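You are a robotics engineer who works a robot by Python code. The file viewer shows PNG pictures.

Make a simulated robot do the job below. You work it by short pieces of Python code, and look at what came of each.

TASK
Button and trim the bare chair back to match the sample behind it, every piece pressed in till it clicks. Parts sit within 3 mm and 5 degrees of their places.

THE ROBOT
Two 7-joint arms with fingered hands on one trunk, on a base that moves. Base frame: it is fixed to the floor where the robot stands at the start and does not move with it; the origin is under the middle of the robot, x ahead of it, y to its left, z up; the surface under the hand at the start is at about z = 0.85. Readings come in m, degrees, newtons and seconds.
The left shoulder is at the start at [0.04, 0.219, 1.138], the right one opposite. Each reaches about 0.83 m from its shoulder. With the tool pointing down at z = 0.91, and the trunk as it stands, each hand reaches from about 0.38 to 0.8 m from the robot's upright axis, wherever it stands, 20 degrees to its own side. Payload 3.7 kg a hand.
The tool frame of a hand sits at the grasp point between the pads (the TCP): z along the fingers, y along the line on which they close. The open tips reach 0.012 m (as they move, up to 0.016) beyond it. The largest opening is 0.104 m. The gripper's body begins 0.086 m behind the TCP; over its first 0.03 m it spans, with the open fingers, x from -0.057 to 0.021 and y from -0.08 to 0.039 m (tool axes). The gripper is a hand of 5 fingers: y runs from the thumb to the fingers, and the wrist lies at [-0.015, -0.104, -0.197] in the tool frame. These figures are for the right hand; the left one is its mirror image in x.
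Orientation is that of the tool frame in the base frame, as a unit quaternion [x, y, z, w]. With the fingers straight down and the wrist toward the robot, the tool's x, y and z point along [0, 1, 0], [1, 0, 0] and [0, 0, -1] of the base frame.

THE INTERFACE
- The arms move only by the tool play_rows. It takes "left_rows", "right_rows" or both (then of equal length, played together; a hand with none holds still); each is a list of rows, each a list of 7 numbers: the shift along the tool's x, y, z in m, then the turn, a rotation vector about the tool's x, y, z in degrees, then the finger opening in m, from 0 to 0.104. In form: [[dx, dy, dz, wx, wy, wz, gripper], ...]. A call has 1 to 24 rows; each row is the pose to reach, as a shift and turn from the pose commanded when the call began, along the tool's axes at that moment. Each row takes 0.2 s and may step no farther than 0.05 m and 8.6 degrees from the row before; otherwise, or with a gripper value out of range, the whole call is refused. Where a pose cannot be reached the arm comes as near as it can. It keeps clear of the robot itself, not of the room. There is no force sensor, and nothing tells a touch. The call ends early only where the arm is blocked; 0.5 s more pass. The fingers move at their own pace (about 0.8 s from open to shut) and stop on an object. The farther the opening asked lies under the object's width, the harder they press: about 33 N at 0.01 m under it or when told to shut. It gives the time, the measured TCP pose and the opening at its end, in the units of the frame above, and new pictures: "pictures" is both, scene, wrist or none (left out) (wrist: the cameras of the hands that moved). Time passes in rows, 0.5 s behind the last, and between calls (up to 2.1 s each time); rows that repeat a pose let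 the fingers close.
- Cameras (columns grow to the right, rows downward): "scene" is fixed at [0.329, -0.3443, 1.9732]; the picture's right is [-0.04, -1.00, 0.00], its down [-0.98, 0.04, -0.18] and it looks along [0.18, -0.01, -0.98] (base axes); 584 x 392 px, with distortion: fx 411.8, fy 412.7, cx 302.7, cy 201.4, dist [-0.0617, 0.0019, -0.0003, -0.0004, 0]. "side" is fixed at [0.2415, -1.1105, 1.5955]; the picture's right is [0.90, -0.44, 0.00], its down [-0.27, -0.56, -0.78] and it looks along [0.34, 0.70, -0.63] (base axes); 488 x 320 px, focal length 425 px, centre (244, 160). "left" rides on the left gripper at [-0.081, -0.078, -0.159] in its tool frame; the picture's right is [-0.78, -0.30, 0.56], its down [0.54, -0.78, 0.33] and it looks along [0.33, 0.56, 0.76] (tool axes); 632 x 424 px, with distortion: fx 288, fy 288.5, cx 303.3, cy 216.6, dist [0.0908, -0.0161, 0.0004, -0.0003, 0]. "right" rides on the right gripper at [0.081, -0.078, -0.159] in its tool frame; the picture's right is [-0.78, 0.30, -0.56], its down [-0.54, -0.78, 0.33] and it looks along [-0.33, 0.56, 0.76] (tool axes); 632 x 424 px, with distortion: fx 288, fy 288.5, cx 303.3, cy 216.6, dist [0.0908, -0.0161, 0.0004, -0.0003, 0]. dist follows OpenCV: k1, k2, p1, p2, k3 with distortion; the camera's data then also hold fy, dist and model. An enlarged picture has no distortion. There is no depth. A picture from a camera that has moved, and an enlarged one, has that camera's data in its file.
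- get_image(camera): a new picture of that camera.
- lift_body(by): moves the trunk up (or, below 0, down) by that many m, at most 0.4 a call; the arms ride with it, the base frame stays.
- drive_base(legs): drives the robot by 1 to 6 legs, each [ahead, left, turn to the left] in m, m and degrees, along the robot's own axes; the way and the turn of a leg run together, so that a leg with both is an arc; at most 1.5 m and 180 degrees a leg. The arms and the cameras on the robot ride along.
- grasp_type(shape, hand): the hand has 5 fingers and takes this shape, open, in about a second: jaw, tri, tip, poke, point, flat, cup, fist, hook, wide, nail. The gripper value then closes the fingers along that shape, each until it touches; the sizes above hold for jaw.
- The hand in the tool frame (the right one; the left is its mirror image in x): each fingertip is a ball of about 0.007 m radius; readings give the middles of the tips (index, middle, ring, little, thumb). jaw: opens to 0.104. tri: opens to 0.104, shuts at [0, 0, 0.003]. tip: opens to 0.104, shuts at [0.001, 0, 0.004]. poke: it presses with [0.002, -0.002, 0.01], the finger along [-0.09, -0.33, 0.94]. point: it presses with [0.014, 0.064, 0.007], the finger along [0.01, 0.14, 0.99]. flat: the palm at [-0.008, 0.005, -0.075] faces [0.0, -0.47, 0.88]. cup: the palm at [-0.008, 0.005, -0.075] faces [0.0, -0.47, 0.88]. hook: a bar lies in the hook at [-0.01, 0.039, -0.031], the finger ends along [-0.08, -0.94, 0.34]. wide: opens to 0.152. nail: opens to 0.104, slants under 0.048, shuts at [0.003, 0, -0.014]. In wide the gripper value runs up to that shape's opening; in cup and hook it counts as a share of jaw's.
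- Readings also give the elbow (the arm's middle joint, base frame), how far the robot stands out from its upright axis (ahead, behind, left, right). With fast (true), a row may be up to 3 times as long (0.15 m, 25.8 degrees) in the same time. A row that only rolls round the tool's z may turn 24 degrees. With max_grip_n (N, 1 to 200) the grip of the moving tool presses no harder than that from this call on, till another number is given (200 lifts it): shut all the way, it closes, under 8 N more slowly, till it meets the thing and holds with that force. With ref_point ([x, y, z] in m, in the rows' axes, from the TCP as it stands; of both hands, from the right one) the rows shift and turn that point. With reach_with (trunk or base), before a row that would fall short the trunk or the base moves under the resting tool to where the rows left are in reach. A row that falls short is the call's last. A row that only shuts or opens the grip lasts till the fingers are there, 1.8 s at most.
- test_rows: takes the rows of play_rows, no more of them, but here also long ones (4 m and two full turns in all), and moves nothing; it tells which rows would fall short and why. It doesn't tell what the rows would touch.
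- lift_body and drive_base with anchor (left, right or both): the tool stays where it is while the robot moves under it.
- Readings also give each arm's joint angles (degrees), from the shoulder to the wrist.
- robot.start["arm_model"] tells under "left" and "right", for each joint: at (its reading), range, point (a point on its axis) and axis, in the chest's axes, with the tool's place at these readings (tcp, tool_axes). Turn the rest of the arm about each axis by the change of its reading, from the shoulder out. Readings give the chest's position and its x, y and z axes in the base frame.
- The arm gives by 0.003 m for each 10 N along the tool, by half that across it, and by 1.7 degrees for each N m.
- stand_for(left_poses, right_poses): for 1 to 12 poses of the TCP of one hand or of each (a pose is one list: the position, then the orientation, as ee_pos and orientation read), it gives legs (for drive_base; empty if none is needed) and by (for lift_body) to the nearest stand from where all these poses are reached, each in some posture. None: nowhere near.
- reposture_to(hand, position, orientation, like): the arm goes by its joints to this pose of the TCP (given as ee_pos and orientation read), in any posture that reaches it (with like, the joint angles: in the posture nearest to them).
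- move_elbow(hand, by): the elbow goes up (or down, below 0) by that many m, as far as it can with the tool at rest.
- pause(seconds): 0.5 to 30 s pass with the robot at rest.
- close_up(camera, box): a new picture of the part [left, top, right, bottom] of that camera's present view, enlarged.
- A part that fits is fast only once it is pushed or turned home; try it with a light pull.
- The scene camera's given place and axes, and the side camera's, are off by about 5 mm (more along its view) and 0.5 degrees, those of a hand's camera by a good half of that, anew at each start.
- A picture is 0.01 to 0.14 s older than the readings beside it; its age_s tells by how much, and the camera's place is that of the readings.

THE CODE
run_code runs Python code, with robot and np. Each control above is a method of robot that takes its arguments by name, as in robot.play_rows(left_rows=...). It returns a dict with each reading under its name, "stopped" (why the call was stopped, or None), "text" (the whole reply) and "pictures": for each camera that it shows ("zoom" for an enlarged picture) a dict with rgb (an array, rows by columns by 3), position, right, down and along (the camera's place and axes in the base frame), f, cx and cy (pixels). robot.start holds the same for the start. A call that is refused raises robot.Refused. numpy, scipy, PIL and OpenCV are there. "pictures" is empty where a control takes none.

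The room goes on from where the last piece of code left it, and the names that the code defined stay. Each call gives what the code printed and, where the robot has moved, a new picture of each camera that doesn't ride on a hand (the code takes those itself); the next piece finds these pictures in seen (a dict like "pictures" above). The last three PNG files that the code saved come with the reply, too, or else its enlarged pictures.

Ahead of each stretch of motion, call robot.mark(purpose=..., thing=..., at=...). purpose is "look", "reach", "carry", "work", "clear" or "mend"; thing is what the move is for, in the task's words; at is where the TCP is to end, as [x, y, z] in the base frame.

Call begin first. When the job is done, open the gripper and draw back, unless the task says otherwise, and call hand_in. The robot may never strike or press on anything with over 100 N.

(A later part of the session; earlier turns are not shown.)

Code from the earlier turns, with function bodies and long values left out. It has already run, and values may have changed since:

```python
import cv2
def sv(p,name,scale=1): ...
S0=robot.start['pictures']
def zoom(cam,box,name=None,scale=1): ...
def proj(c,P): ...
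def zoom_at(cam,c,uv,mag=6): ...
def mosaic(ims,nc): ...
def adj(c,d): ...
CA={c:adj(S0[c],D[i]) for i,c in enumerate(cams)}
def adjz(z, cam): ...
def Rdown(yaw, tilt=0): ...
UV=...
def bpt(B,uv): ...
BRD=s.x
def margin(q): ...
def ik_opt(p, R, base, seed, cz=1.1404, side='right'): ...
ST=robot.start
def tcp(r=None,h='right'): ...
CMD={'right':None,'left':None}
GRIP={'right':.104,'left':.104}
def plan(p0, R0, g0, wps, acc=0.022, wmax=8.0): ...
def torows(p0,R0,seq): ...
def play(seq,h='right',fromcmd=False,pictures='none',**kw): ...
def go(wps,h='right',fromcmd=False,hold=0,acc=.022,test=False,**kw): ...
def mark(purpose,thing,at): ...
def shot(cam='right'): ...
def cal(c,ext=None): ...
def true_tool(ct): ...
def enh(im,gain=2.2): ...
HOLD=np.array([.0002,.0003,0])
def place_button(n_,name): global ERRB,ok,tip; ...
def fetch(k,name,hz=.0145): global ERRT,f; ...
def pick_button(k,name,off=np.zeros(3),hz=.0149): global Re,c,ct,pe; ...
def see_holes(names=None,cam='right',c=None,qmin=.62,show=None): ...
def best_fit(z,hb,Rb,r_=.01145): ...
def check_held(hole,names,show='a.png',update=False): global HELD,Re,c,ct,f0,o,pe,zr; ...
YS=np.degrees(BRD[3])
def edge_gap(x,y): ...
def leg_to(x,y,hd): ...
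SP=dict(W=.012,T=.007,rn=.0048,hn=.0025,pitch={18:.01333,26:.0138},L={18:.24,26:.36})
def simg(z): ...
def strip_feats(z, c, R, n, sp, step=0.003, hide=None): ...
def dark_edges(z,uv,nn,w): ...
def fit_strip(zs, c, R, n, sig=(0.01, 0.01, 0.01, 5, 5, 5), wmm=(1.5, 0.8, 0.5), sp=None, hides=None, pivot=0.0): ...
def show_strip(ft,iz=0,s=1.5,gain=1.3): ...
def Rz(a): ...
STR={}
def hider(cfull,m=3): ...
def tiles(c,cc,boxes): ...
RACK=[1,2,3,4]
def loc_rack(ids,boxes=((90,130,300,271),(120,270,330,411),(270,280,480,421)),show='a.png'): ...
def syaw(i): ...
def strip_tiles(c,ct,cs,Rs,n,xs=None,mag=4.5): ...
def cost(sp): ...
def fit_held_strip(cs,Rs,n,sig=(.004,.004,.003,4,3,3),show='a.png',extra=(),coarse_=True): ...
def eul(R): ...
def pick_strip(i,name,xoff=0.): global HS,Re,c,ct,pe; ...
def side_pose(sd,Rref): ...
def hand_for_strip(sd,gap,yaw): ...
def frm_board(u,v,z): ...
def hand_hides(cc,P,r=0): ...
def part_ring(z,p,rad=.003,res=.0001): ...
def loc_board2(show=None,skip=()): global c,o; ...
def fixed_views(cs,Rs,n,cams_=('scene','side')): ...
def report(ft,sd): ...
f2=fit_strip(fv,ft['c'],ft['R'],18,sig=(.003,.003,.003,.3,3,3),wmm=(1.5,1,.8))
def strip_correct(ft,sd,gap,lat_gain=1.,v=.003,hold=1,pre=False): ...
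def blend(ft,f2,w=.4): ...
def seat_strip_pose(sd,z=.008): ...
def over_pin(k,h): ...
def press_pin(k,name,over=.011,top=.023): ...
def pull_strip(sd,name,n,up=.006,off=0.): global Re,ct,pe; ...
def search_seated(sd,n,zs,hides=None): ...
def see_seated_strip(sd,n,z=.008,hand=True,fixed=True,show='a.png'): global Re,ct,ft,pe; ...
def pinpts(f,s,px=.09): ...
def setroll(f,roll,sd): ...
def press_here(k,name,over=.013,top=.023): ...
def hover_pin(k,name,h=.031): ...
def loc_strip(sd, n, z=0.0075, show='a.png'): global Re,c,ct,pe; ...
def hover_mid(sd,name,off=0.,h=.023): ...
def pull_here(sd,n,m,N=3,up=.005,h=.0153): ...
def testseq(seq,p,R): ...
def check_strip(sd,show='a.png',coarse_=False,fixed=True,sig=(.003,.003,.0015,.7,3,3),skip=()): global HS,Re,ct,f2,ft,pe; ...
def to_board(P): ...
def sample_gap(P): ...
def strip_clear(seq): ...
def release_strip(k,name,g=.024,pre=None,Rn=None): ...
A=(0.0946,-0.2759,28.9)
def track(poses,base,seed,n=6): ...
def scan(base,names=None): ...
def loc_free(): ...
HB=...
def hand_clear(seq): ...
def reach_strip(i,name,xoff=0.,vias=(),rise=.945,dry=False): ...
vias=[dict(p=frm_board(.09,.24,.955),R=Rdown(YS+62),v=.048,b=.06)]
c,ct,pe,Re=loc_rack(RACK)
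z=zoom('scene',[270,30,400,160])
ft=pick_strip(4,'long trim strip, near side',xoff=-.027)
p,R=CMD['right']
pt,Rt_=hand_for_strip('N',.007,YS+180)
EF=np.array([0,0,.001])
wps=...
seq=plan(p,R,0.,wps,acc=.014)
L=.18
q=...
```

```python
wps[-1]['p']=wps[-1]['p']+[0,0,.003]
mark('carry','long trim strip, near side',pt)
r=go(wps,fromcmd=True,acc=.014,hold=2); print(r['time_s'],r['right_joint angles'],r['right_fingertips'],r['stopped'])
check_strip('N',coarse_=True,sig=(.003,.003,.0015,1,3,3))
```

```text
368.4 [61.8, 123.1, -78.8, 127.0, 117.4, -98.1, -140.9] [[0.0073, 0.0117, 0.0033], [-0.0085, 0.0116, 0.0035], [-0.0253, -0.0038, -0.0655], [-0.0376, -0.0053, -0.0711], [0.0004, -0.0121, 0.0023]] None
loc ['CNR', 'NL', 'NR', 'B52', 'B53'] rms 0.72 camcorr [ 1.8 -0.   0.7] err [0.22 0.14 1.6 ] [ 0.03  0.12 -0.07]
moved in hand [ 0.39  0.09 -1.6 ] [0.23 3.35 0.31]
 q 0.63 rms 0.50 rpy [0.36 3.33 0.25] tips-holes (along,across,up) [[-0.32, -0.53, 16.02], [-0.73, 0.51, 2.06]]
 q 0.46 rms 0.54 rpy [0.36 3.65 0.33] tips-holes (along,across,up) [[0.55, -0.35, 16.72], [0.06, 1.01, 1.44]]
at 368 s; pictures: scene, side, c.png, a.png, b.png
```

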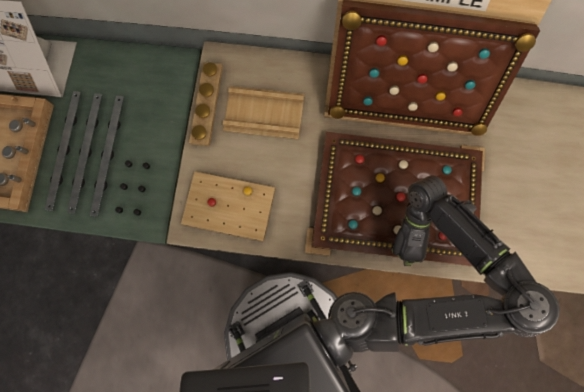

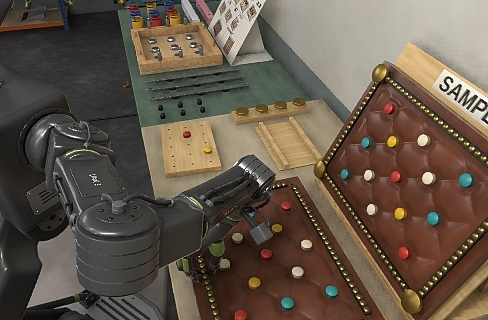

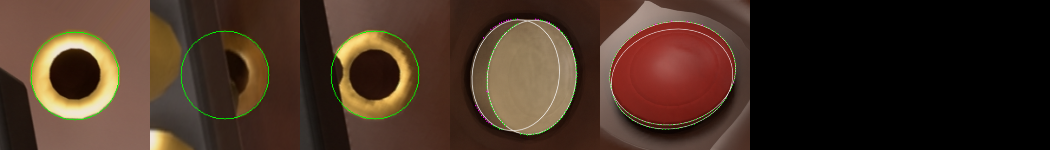

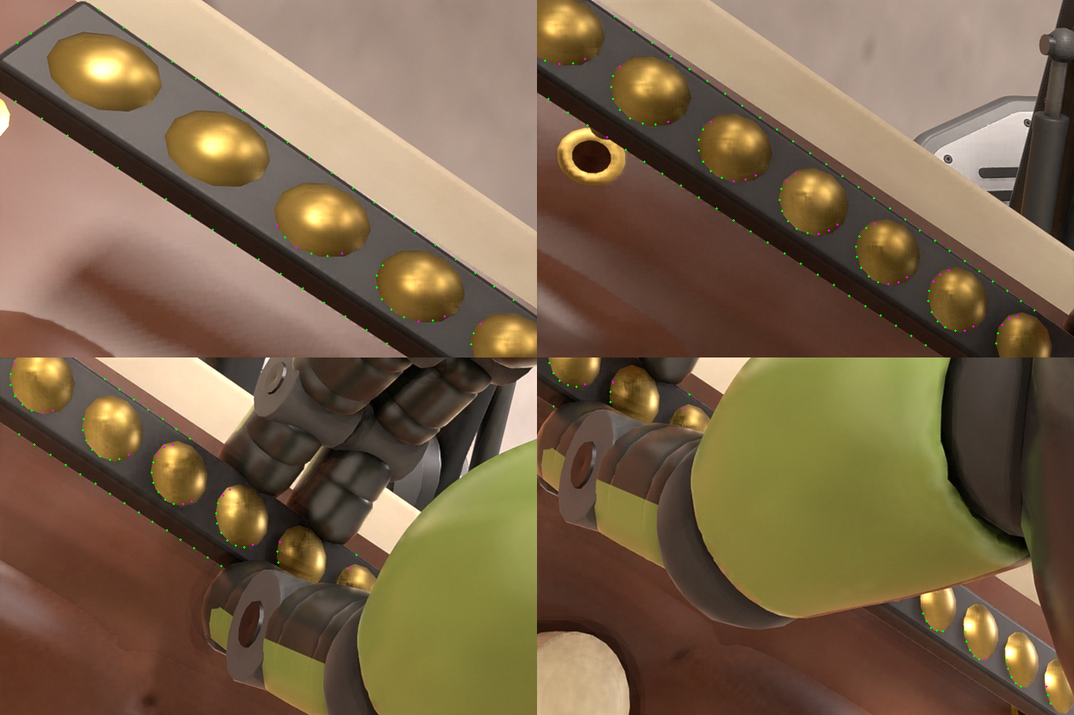

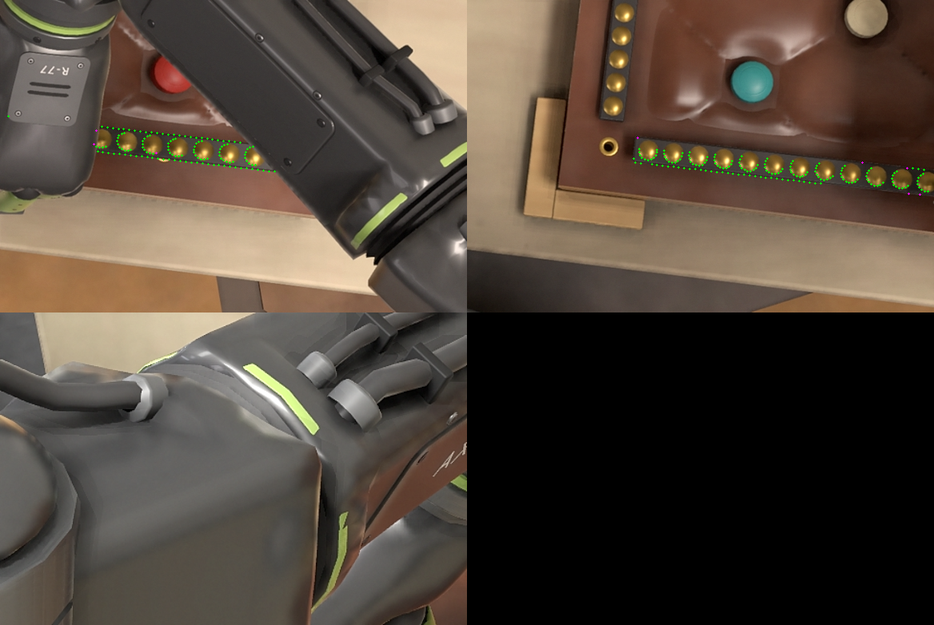

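```python
strip_correct(blend(ft,f2,.4),'N',.0028,v=.005,hold=2)
check_strip('N',coarse_=False)
```

```text
t 369.9
loc ['NL', 'NR', 'B53'] rms 0.19 camcorr [ 0.8 -2.8  0.6] err [ 0.84 -0.29  2.73] [-0.05  0.14  0.06]
moved in hand [-0.22  0.27  0.08] [-0.06 -0.25  0.54]
 q 0.61 rms 0.53 rpy [ 0.29 -0.29  0.64] tips-holes (along,across,up) [[-0.82, -1.84, 3.32], [-0.83, 0.83, 4.56]]
 q 0.45 rms 0.57 rpy [0.29 0.02 0.64] tips-holes (along,across,up) [[-0.01, -1.65, 4.08], [-0.03, 1.04, 3.98]]
at 370 s; pictures: scene, side, c.png, a.png, b.png
```

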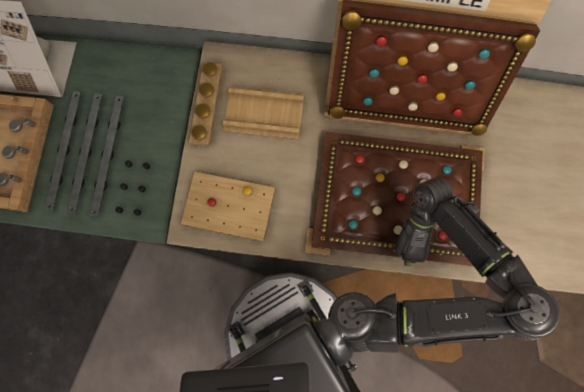

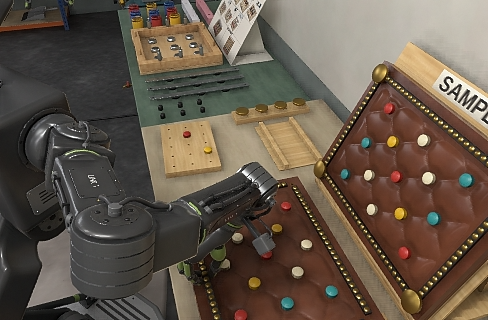

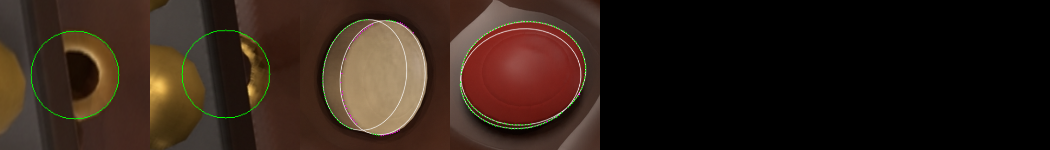

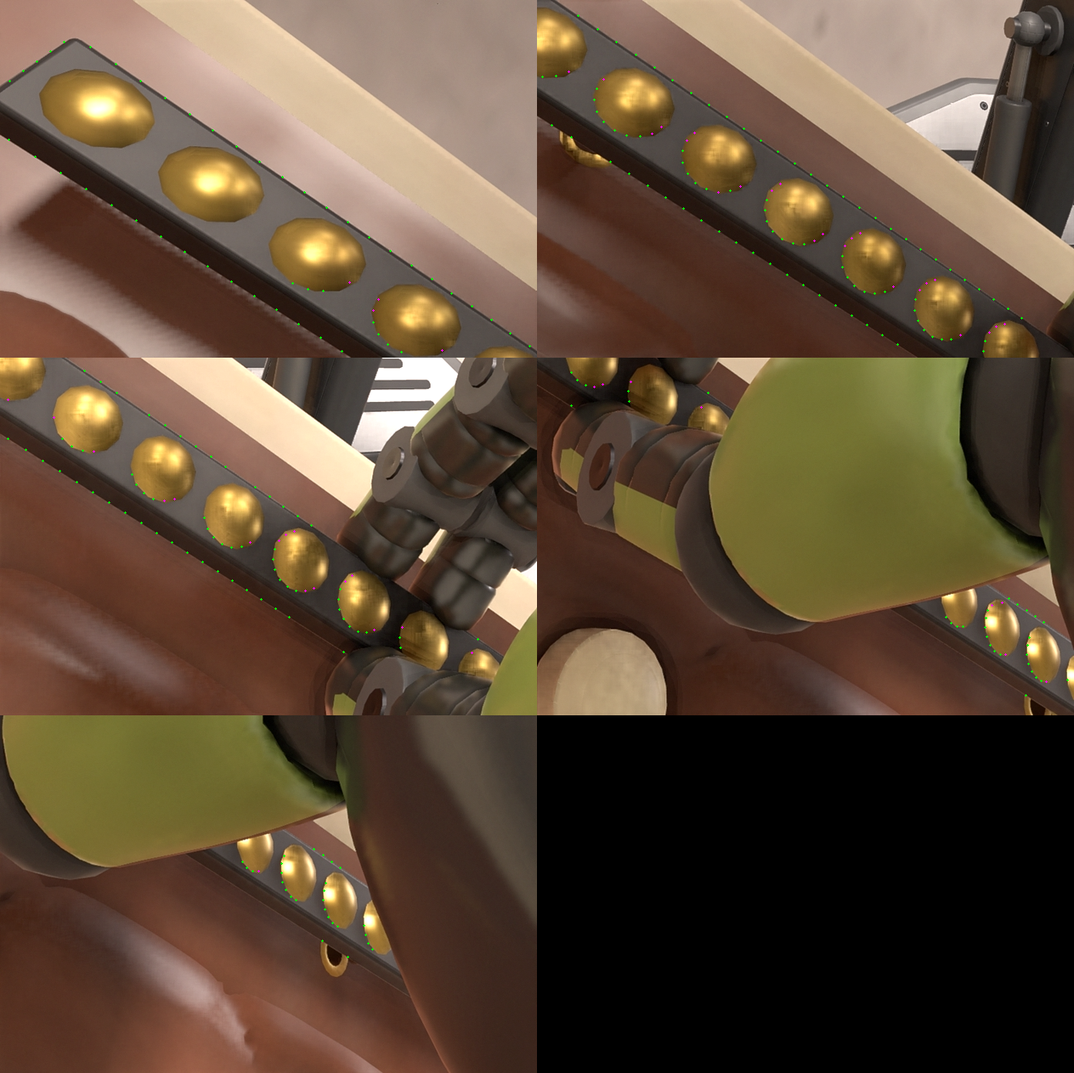

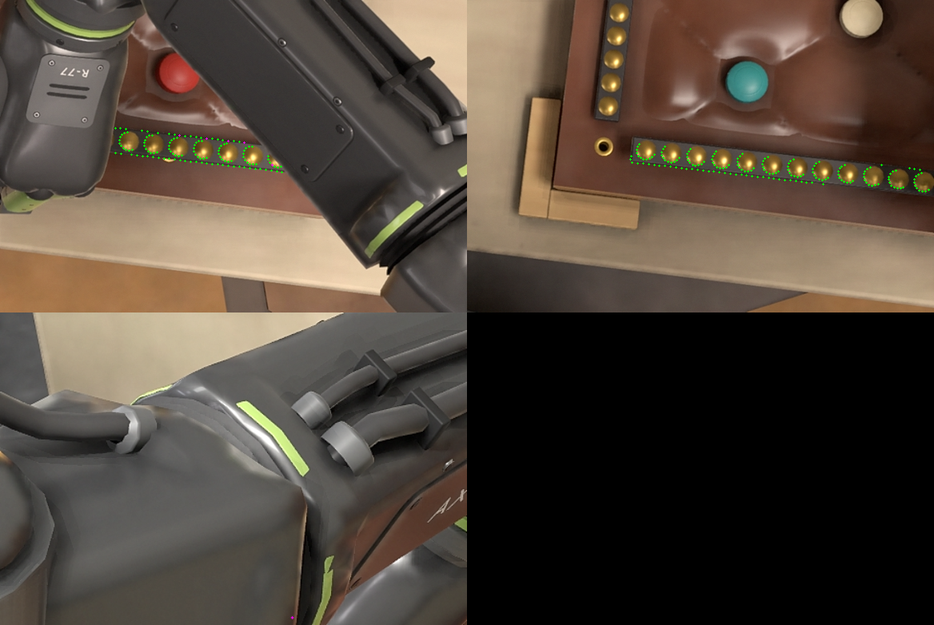

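```python
strip_correct(blend(ft,f2,.4),'N',.0015,hold=2)
check_strip('N',show=None)
```

```text
t 370.8
loc ['NL', 'NR', 'B52', 'B53'] rms 0.89 camcorr [ 0.9 -2.9 -0.1] err [ 0.45 -0.48  2.36] [0.08 0.16 0.2 ]
moved in hand [-0.05  0.12 -0.18] [-0.05  0.11  0.01]
 q 0.54 rms 0.58 rpy [ 0.28 -0.15  0.15] tips-holes (along,across,up) [[-0.6, 0.15, 0.67], [-0.6, 0.76, 1.29]]
 q 0.42 rms 0.49 rpy [0.28 0.26 0.09] tips-holes (along,across,up) [[0.16, 0.36, 1.56], [0.16, 0.73, 0.46]]
at 371 s; pictures: scene, side, c.png, b.png
```

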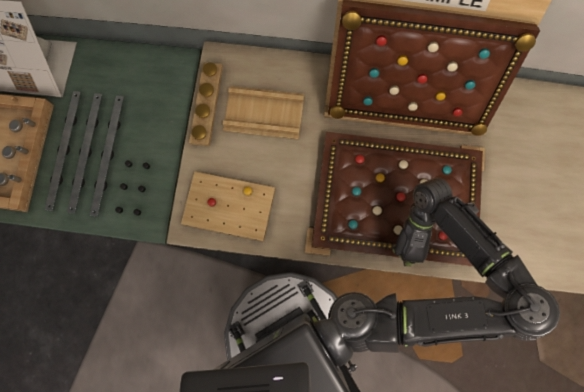

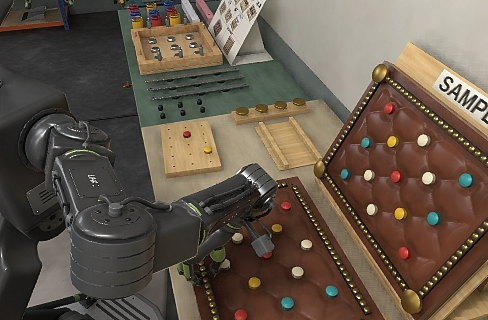

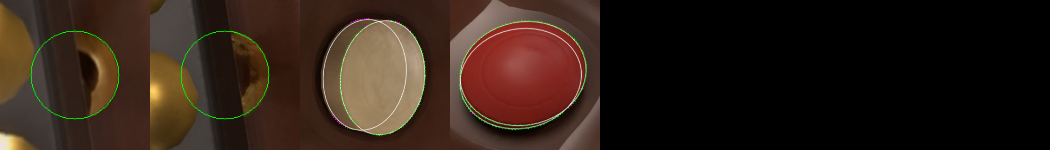

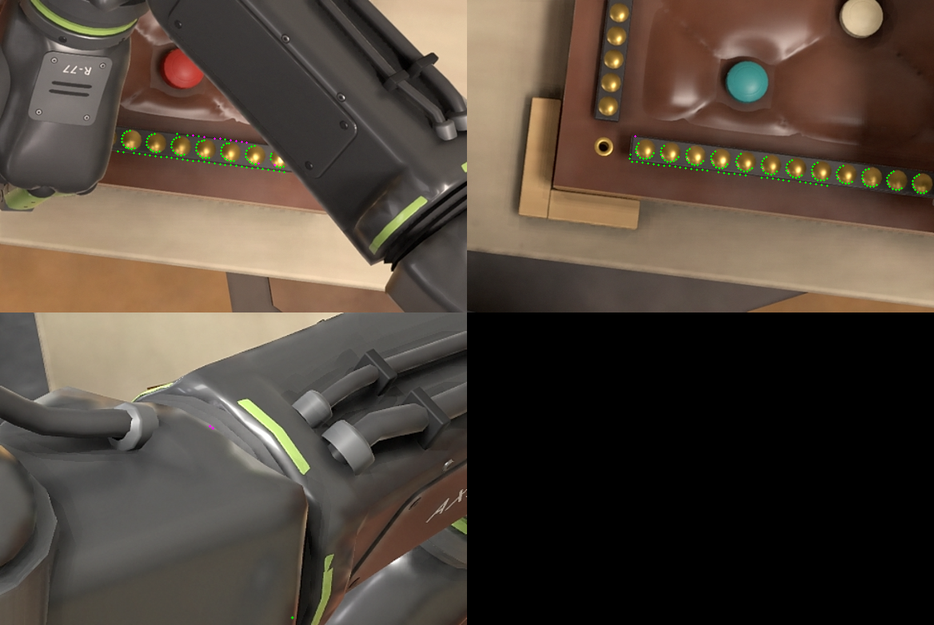

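```python
m,Rt,_=side_pose('N',ft['R']); print((pe[2]-BRD[2])*1000)
lat=Rt@np.array([.0002,-.0004,0]); d=lat+[0,0,-(pe[2]-BRD[2]-.0162)]
mark('carry','long trim strip, near side',pe+d)
p,R=CMD['right']
r=play(plan(p,R,0.,[dict(p=p+lat+[0,0,-.0005],v=.002,b=.0003),dict(p=p+d,v=.0025)])+[(p+d,R,0.)],fromcmd=True); print(r['time_s'])
check_strip('N',skip=('NL','NR'),coarse_=True); print('tcp over board',(pe[2]-BRD[2])*1000)
```

```text
23.85170690352034
372.3
loc ['B52', 'B53'] rms 0.07 camcorr [ 1.1 -1.1 -1. ] err [ 0.81 -0.04  3.04] [0.02 0.1  0.2 ]
moved in hand [-0.03  0.01 -0.09] [ 0.1   0.28 -0.15]
 q 0.44 rms 0.65 rpy [ 0.32  0.18 -0.01] tips-holes (along,across,up) [[-0.06, -0.2, -5.73], [-0.06, -0.23, -6.49]]
 q 0.42 rms 0.47 rpy [ 0.32  0.66 -0.01] tips-holes (along,across,up) [[0.67, 0.01, -4.63], [0.66, -0.03, -7.37]]
tcp over board 16.876366554975487
at 372 s; pictures: scene, side, c.png, a.png, b.png
```

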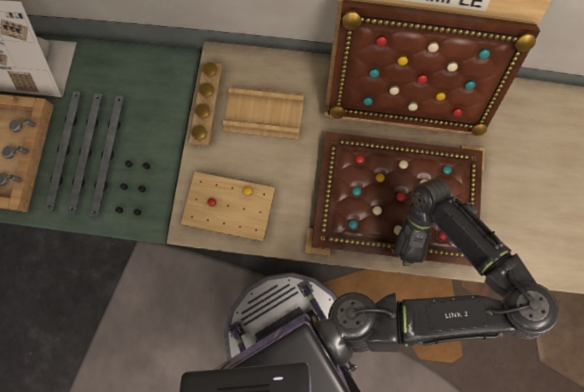

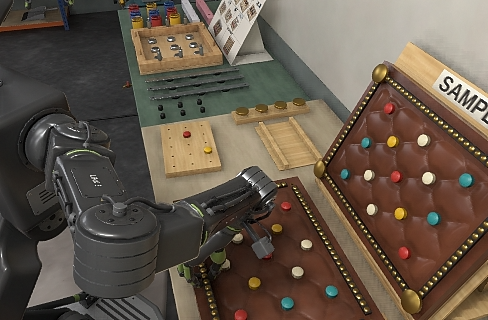

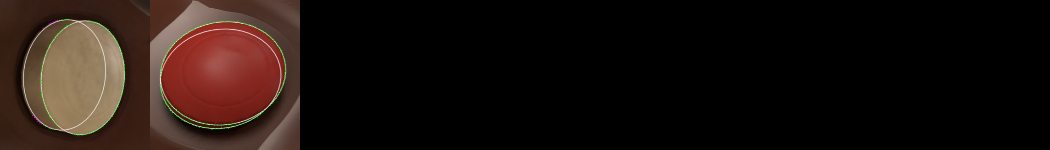

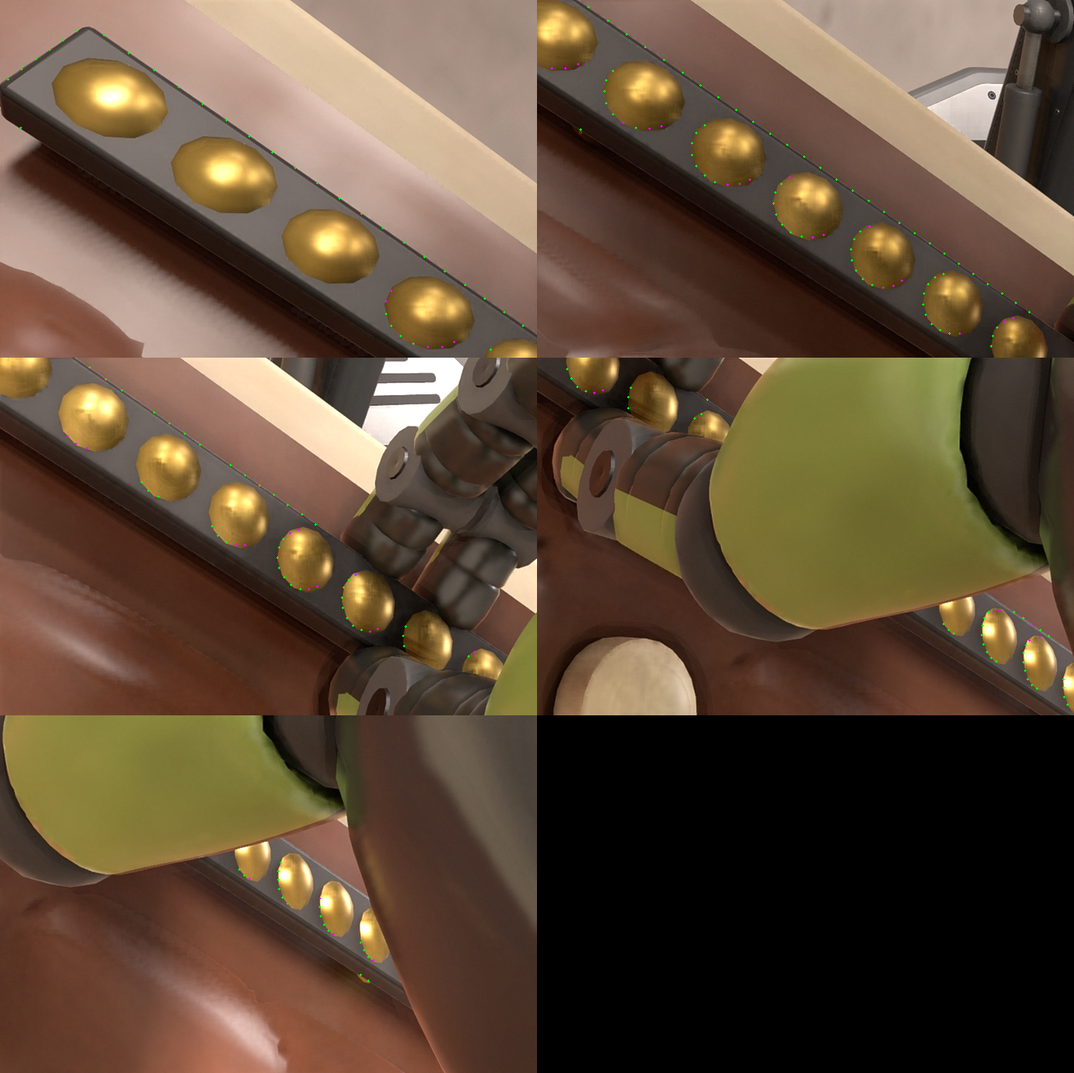

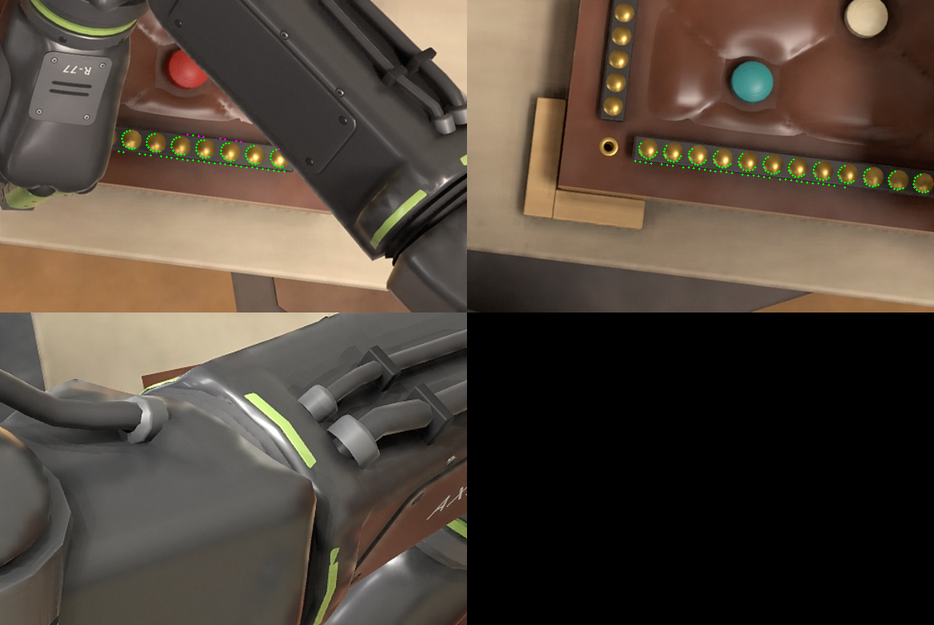

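```python
EF=np.array([.0005,0,.0022]); p,R=CMD['right']; Rn=Rdown(YS+174)
for k in ('NR','NL'):
    print(k,robot.test_rows(right_rows=torows(p,R,[(over_pin(k,.04),Rn,0.),(over_pin(k,.008),Rn,0.)]))['text'][:60])
release_strip('NR','long trim strip, near side: press over right pin',Rn=Rn)
try: e=see_seated_strip('N',26,z=.008)
except Exception as ex: print(ex); f=loc_strip('N',26,z=.008)
print((pe-bpt(BRD,UV['NR']))*1000)
```

```text
NR every row is in reach
right fingertips at the last pose, as 
NL every row is in reach
right fingertips at the last pose, as 
t 375.2 [[0.0092, 0.0043, 0.0041], [-0.0077, 0.0039, 0.0043], [-0.0253, -0.0065, -0.0572], [-0.0364, -0.0079, -0.0617], [0.0, -0.007, 0.0025]] [61.3, 130.2, -85.8, 112.5, 115.8, -100.6, -156.7]
loc ['CNR', 'B52', 'B53'] rms 0.14 camcorr [ 0.3 -1.4 -0.7] err [1.73 1.88 0.61] [ 0.12  0.19 -0.23]
  hand q 0.27 rms 0.71 top at pins (along,across,height) [[-0.02, -0.3, 6.92], [-0.13, 0.7, 14.17]] roll -0.31
  fixed q 0.38 rms 0.50 top at pins (along,across,height) [[0.98, -0.15, 9.48], [0.93, 0.29, 14.15]] roll -0.3
[ 2.19640676  1.62117756 32.41063351]
at 375 s; pictures: scene, side, c.png, a.png, b.png
```

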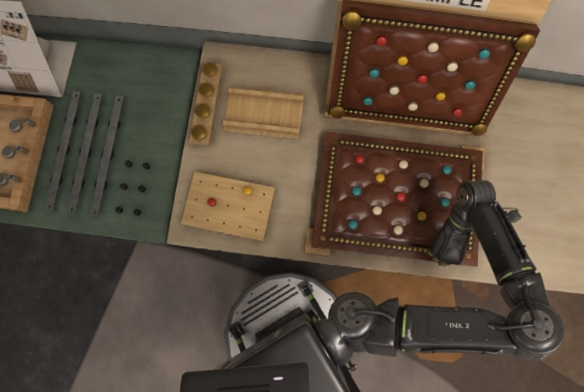

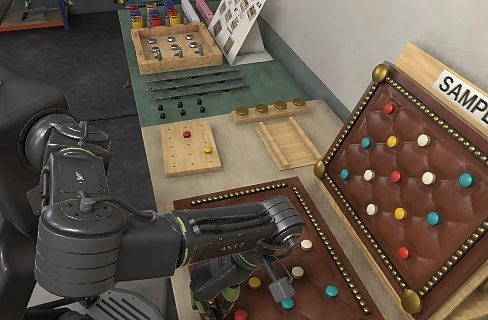

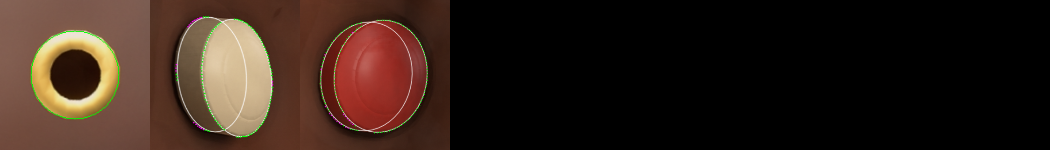

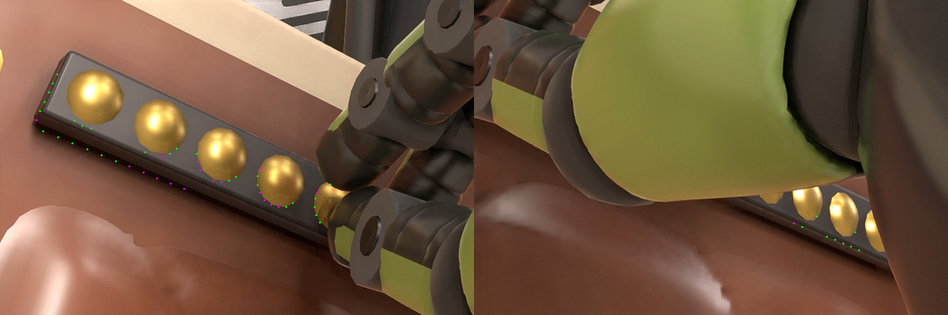

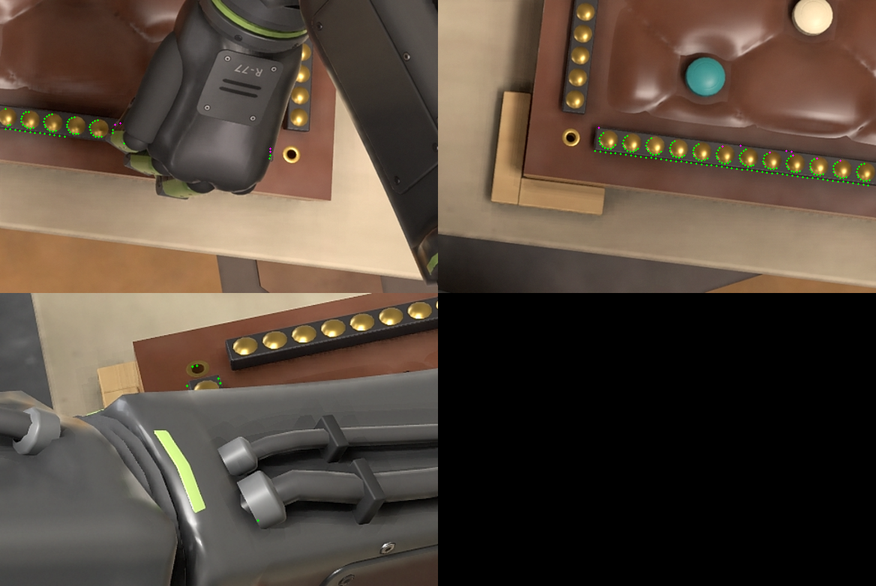

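```python
def outline(cs,Rs,n):
    L=SP['L'][n]/2; W=SP['W']/2; s=np.linspace(-L,L,300); t=np.linspace(-W,W,12)
    P=np.vstack([np.c_[s,0*s+a*W,0*s] for a in (-1,1)]+[np.c_[0*t+a*L,t,0*t] for a in (-1,1)])
    return cs+P@Rs.T
cs,Rt=seat_strip_pose('N',.0077); ims=[]
for cam,pt_ in (('side',frm_board(-.135,.17,.897)),('scene',frm_board(-.135,.15,.897))):
    z=adjz(zoom_at(cam,S0[cam],proj(CA[cam],pt_)[0]),cam); im=np.ascontiguousarray(enh(z['rgb'])).astype(np.uint8); im=cv2.resize(im,None,fx=2,fy=2,interpolation=cv2.INTER_CUBIC); im2=im.copy()
    for u in proj(z,outline(cs,Rt,26)): cv2.circle(im2,tuple(np.round((u+.5)*2-.5).astype(int).tolist()),1,(0,255,0),-1)
    H,W=im.shape[:2]; ims+=[cv2.resize(i[H//4:3*H//4,W//4:3*W//4],(560,376)) for i in (im,im2)]
sv(mosaic(ims,2),'a.png')
im=cv2.resize(c['rgb'].astype(np.uint8),None,fx=1.7,fy=1.7,interpolation=cv2.INTER_CUBIC)
for u in proj(ct,outline(cs,Rt,26)): cv2.circle(im,tuple(np.round((u+.5)*1.7-.5).astype(int).tolist()),0,(0,255,0),-1)
sv(im,'b.png')
```

```text
at 375 s; pictures: a.png, b.png
```

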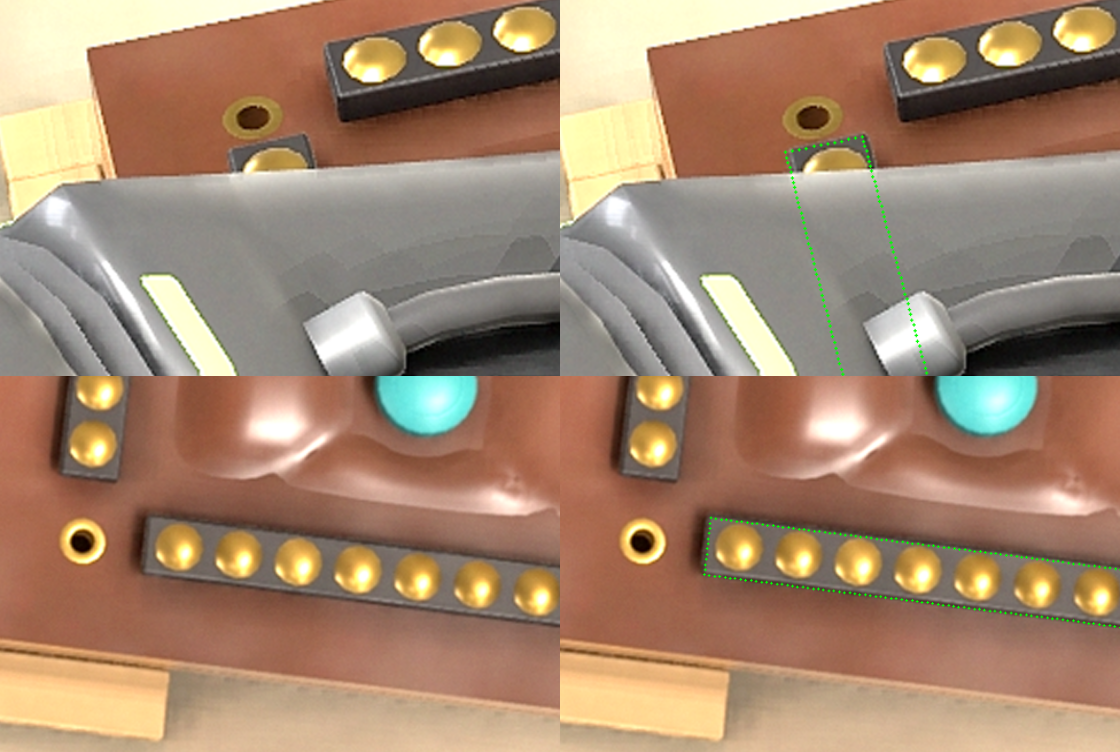

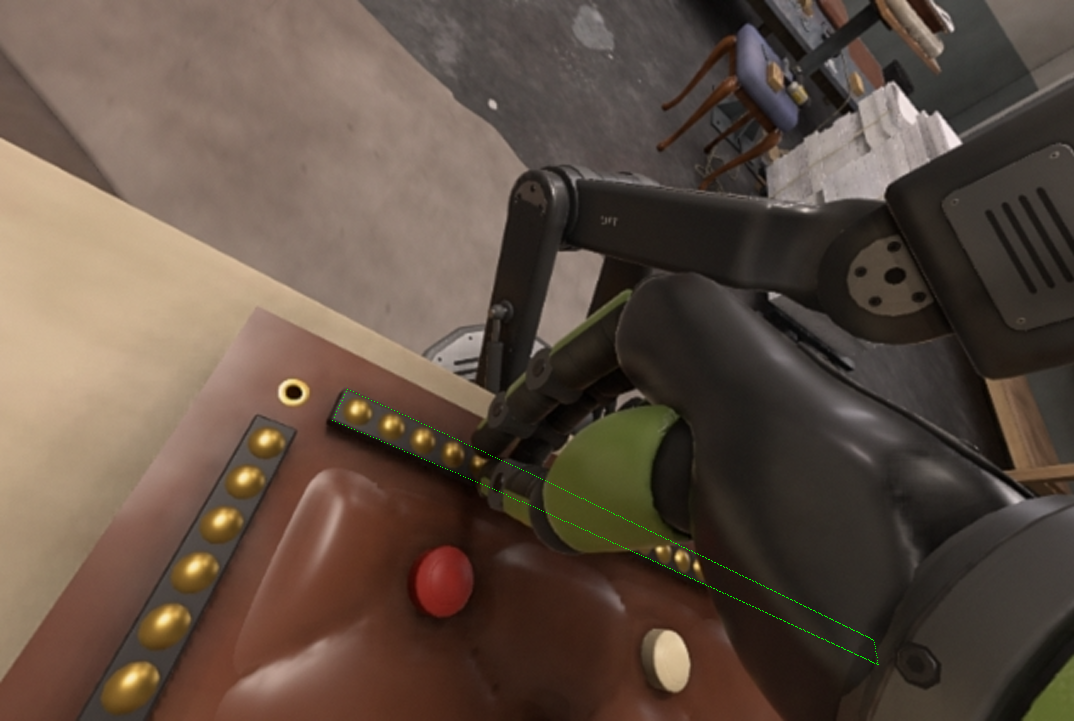

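```python
def endview(pt_,cam='side',name='a.png',zs=(.0066,),n=26,sd='N'):
    z=adjz(zoom_at(cam,S0[cam],proj(CA[cam],pt_)[0]),cam); im=np.ascontiguousarray(enh(z['rgb'])).astype(np.uint8); im=cv2.resize(im,None,fx=2,fy=2,interpolation=cv2.INTER_CUBIC); im2=im.copy()
    cs,Rt=seat_strip_pose(sd,zs[0])
    for u in proj(z,outline(cs,Rt,n)): cv2.circle(im2,tuple(np.round((u+.5)*2-.5).astype(int).tolist()),0,(0,255,0),-1)
    H,W=im.shape[:2]; return [cv2.resize(i[H//3:2*H//3,W//3:2*W//3],(560,376)) for i in (im,im2)],z
v0,z0_=endview(frm_board(-.135,.17,.897))
press_here('NR','long trim strip, near side: press over right pin')
ct,pe,Re=loc_board2(skip=('NL','NR')); print('tcp',(pe-bpt(BRD,UV['NR']))*1000,'overdrive',(pe-CMD['right'][0])*1000)
v1,z1_=endview(frm_board(-.135,.17,.897))
sv(mosaic(v0+v1,2),'b.png')
```

```text
pressed NR 376.9 [[0.0085, 0.0025, 0.0033], [-0.0104, 0.0023, 0.003], [-0.0253, -0.0041, -0.0656], [-0.0372, -0.005, -0.0692], [0.0, -0.0033, 0.0021]]
loc ['CNR', 'B52', 'B53'] rms 0.59 camcorr [ 1.2 -0.5 -0.4] err [-0.04  2.09 13.88] [-0.35  0.   -0.21]
tcp [-0.80386679 -0.05659541 23.2647742 ] overdrive [-0.0363982   2.09293152 13.87540771]
at 377 s; pictures: scene, side, b.png
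```

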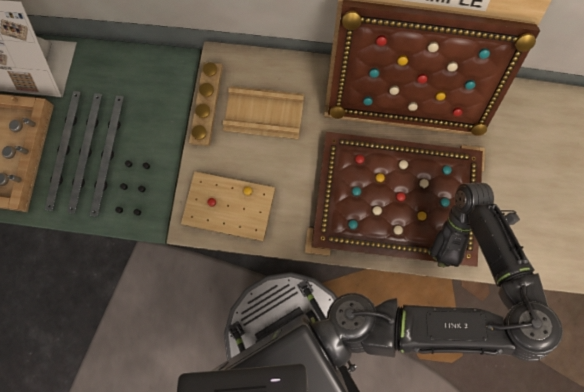

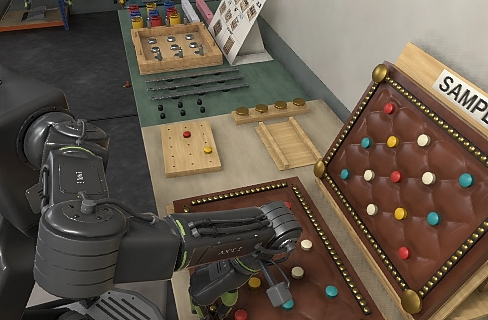

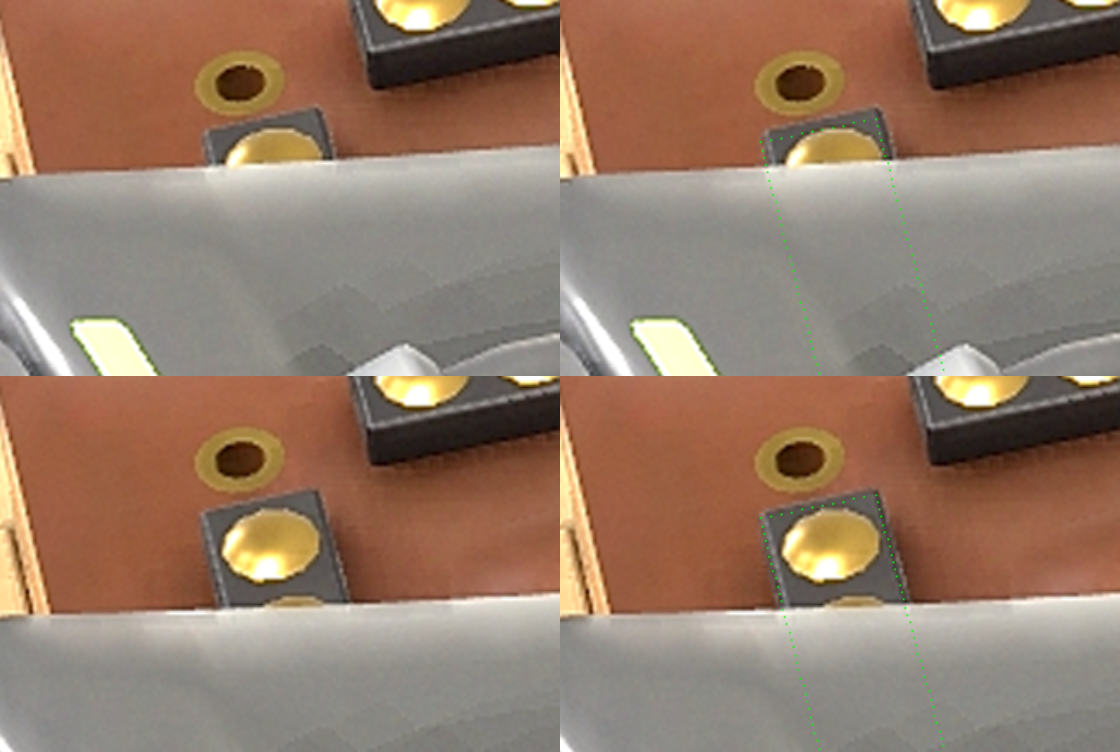

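```python
EF=np.array([.0008,.001,.0015])
hover_pin('NL','long trim strip, near side: press over left pin',h=.032)
try: ct,pe,Re=loc_board2('c.png',skip=('NL','NR'))
except Exception as ex: print(ex); f=loc_strip('N',26,z=.007)
print('tcp',(pe-bpt(BRD,UV['NL']))*1000,(tcp()[0]-bpt(BRD,UV['NL']))*1000)
sv(c['rgb'],'a.png',1.4)
```

```text
over NL 379.2 [59.4, 99.8, -67.1, 131.5, 124.8, -90.6, -105.6]
loc ['B51', 'B52'] rms 0.13 camcorr [ 0.7 -0.  -1.4] err [-0.75 -0.28  3.6 ] [-0.01  0.1  -0.15]
tcp [-0.5811932  -1.54040721 34.10386315] [-1.0032703  -0.16161944 31.87129131]
at 379 s; pictures: scene, side, c.png, a.png
```

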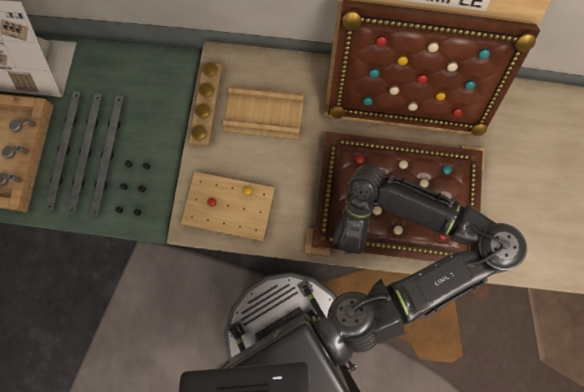

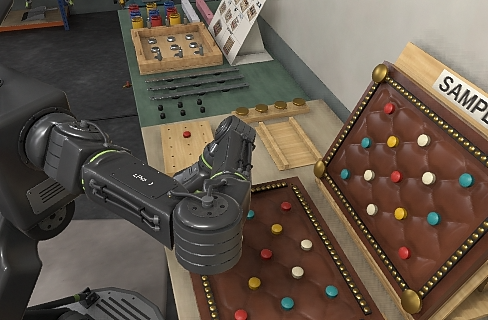

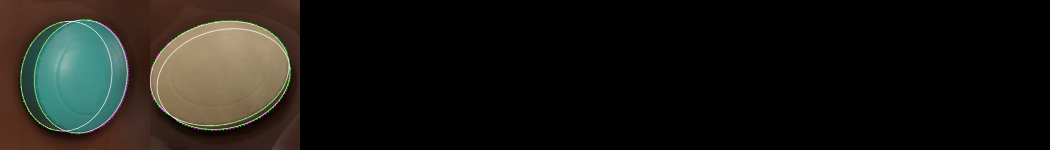

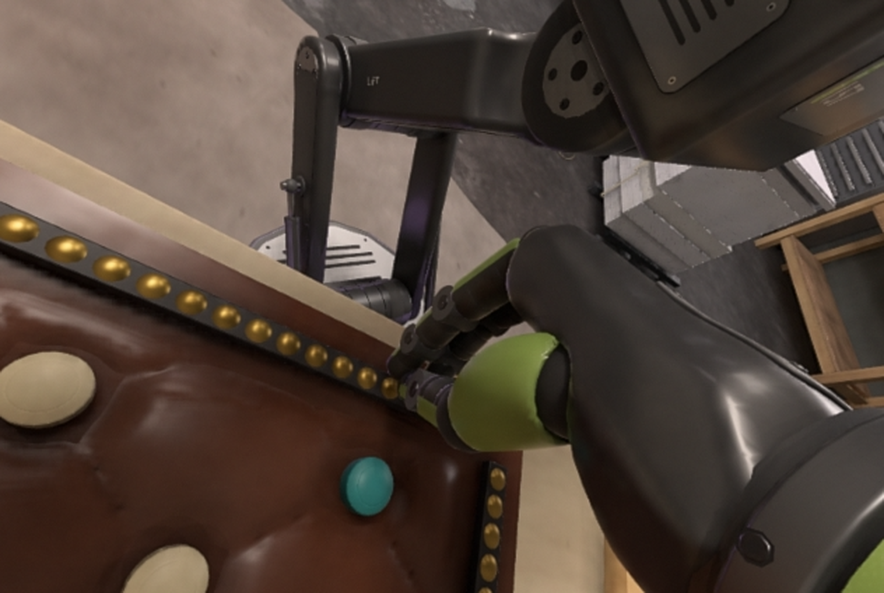

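```python
press_here('NL','long trim strip, near side: press over left pin')
ct,pe,Re=loc_board2(skip=('NL','NR')); print('tcp',(pe-bpt(BRD,UV['NL']))*1000,'overdrive',(pe-CMD['right'][0])*1000)
def hover_mid(sd,name,off=0.,h=.023,Rn=None):
    p,R=CMD['right']; Rn=R if Rn is None else Rn; m,Rt,_=side_pose(sd,Rn@HS['R']); m=m+Rt@[off,0,0]; at=lambda h: m+[0,0,h]-Rn@HOLD-EF
    top=p.copy(); top[2]=BRD[2]+.040-EF[2]
    mark('work',name+', light pull',m+[0,0,.021])
    wps=[dict(p=top,v=.012,b=.007),dict(p=at(.040),R=Rn,g=.025,v=.045,b=.01),dict(p=at(h),v=.008)]
    r=go(wps,fromcmd=True,hold=1); print('t',r['time_s']); return m
EF=np.array([.0004,0,.0025])
mm=hover_mid('N','long trim strip, near side',off=.02,Rn=Rdown(YS+180))
e=see_seated_strip('N',26,z=.007); print('tcp',(pe-mm)*1000)
```

```text
pressed NL 380.9 [[0.008, 0.0021, 0.0035], [-0.0105, 0.0015, 0.0033], [-0.0253, -0.0041, -0.0656], [-0.0372, -0.005, -0.0692], [0.0, -0.0033, 0.0021]]
loc ['B51'] rms 0.08 camcorr [ 1.  -1.3 -0.6] err [-0.31  0.81 17.36] [-0.47  0.05 -0.19]
tcp [ 1.39953479  0.82715853 23.75974365] overdrive [-0.31096132  0.81379786 17.3636068 ]
t 382.8
loc ['B42', 'B51', 'B52'] rms 0.20 camcorr [ 1.  -1.4 -0.8] err [0.6  1.39 0.99] [-0.07  0.15  0.1 ]
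  hand q 0.47 rms 0.55 top at pins (along,across,height) [[-0.46, -0.19, 7.37], [-0.46, -0.27, 6.68]] roll 1.79
  fixed q 0.45 rms 0.48 top at pins (along,across,height) [[0.43, 0.13, 8.13], [0.42, -0.06, 6.45]] roll 1.79
tcp [ 0.53254372  1.53614164 21.48673279]
at 383 s; pictures: scene, side, c.png, a.png, b.png
```

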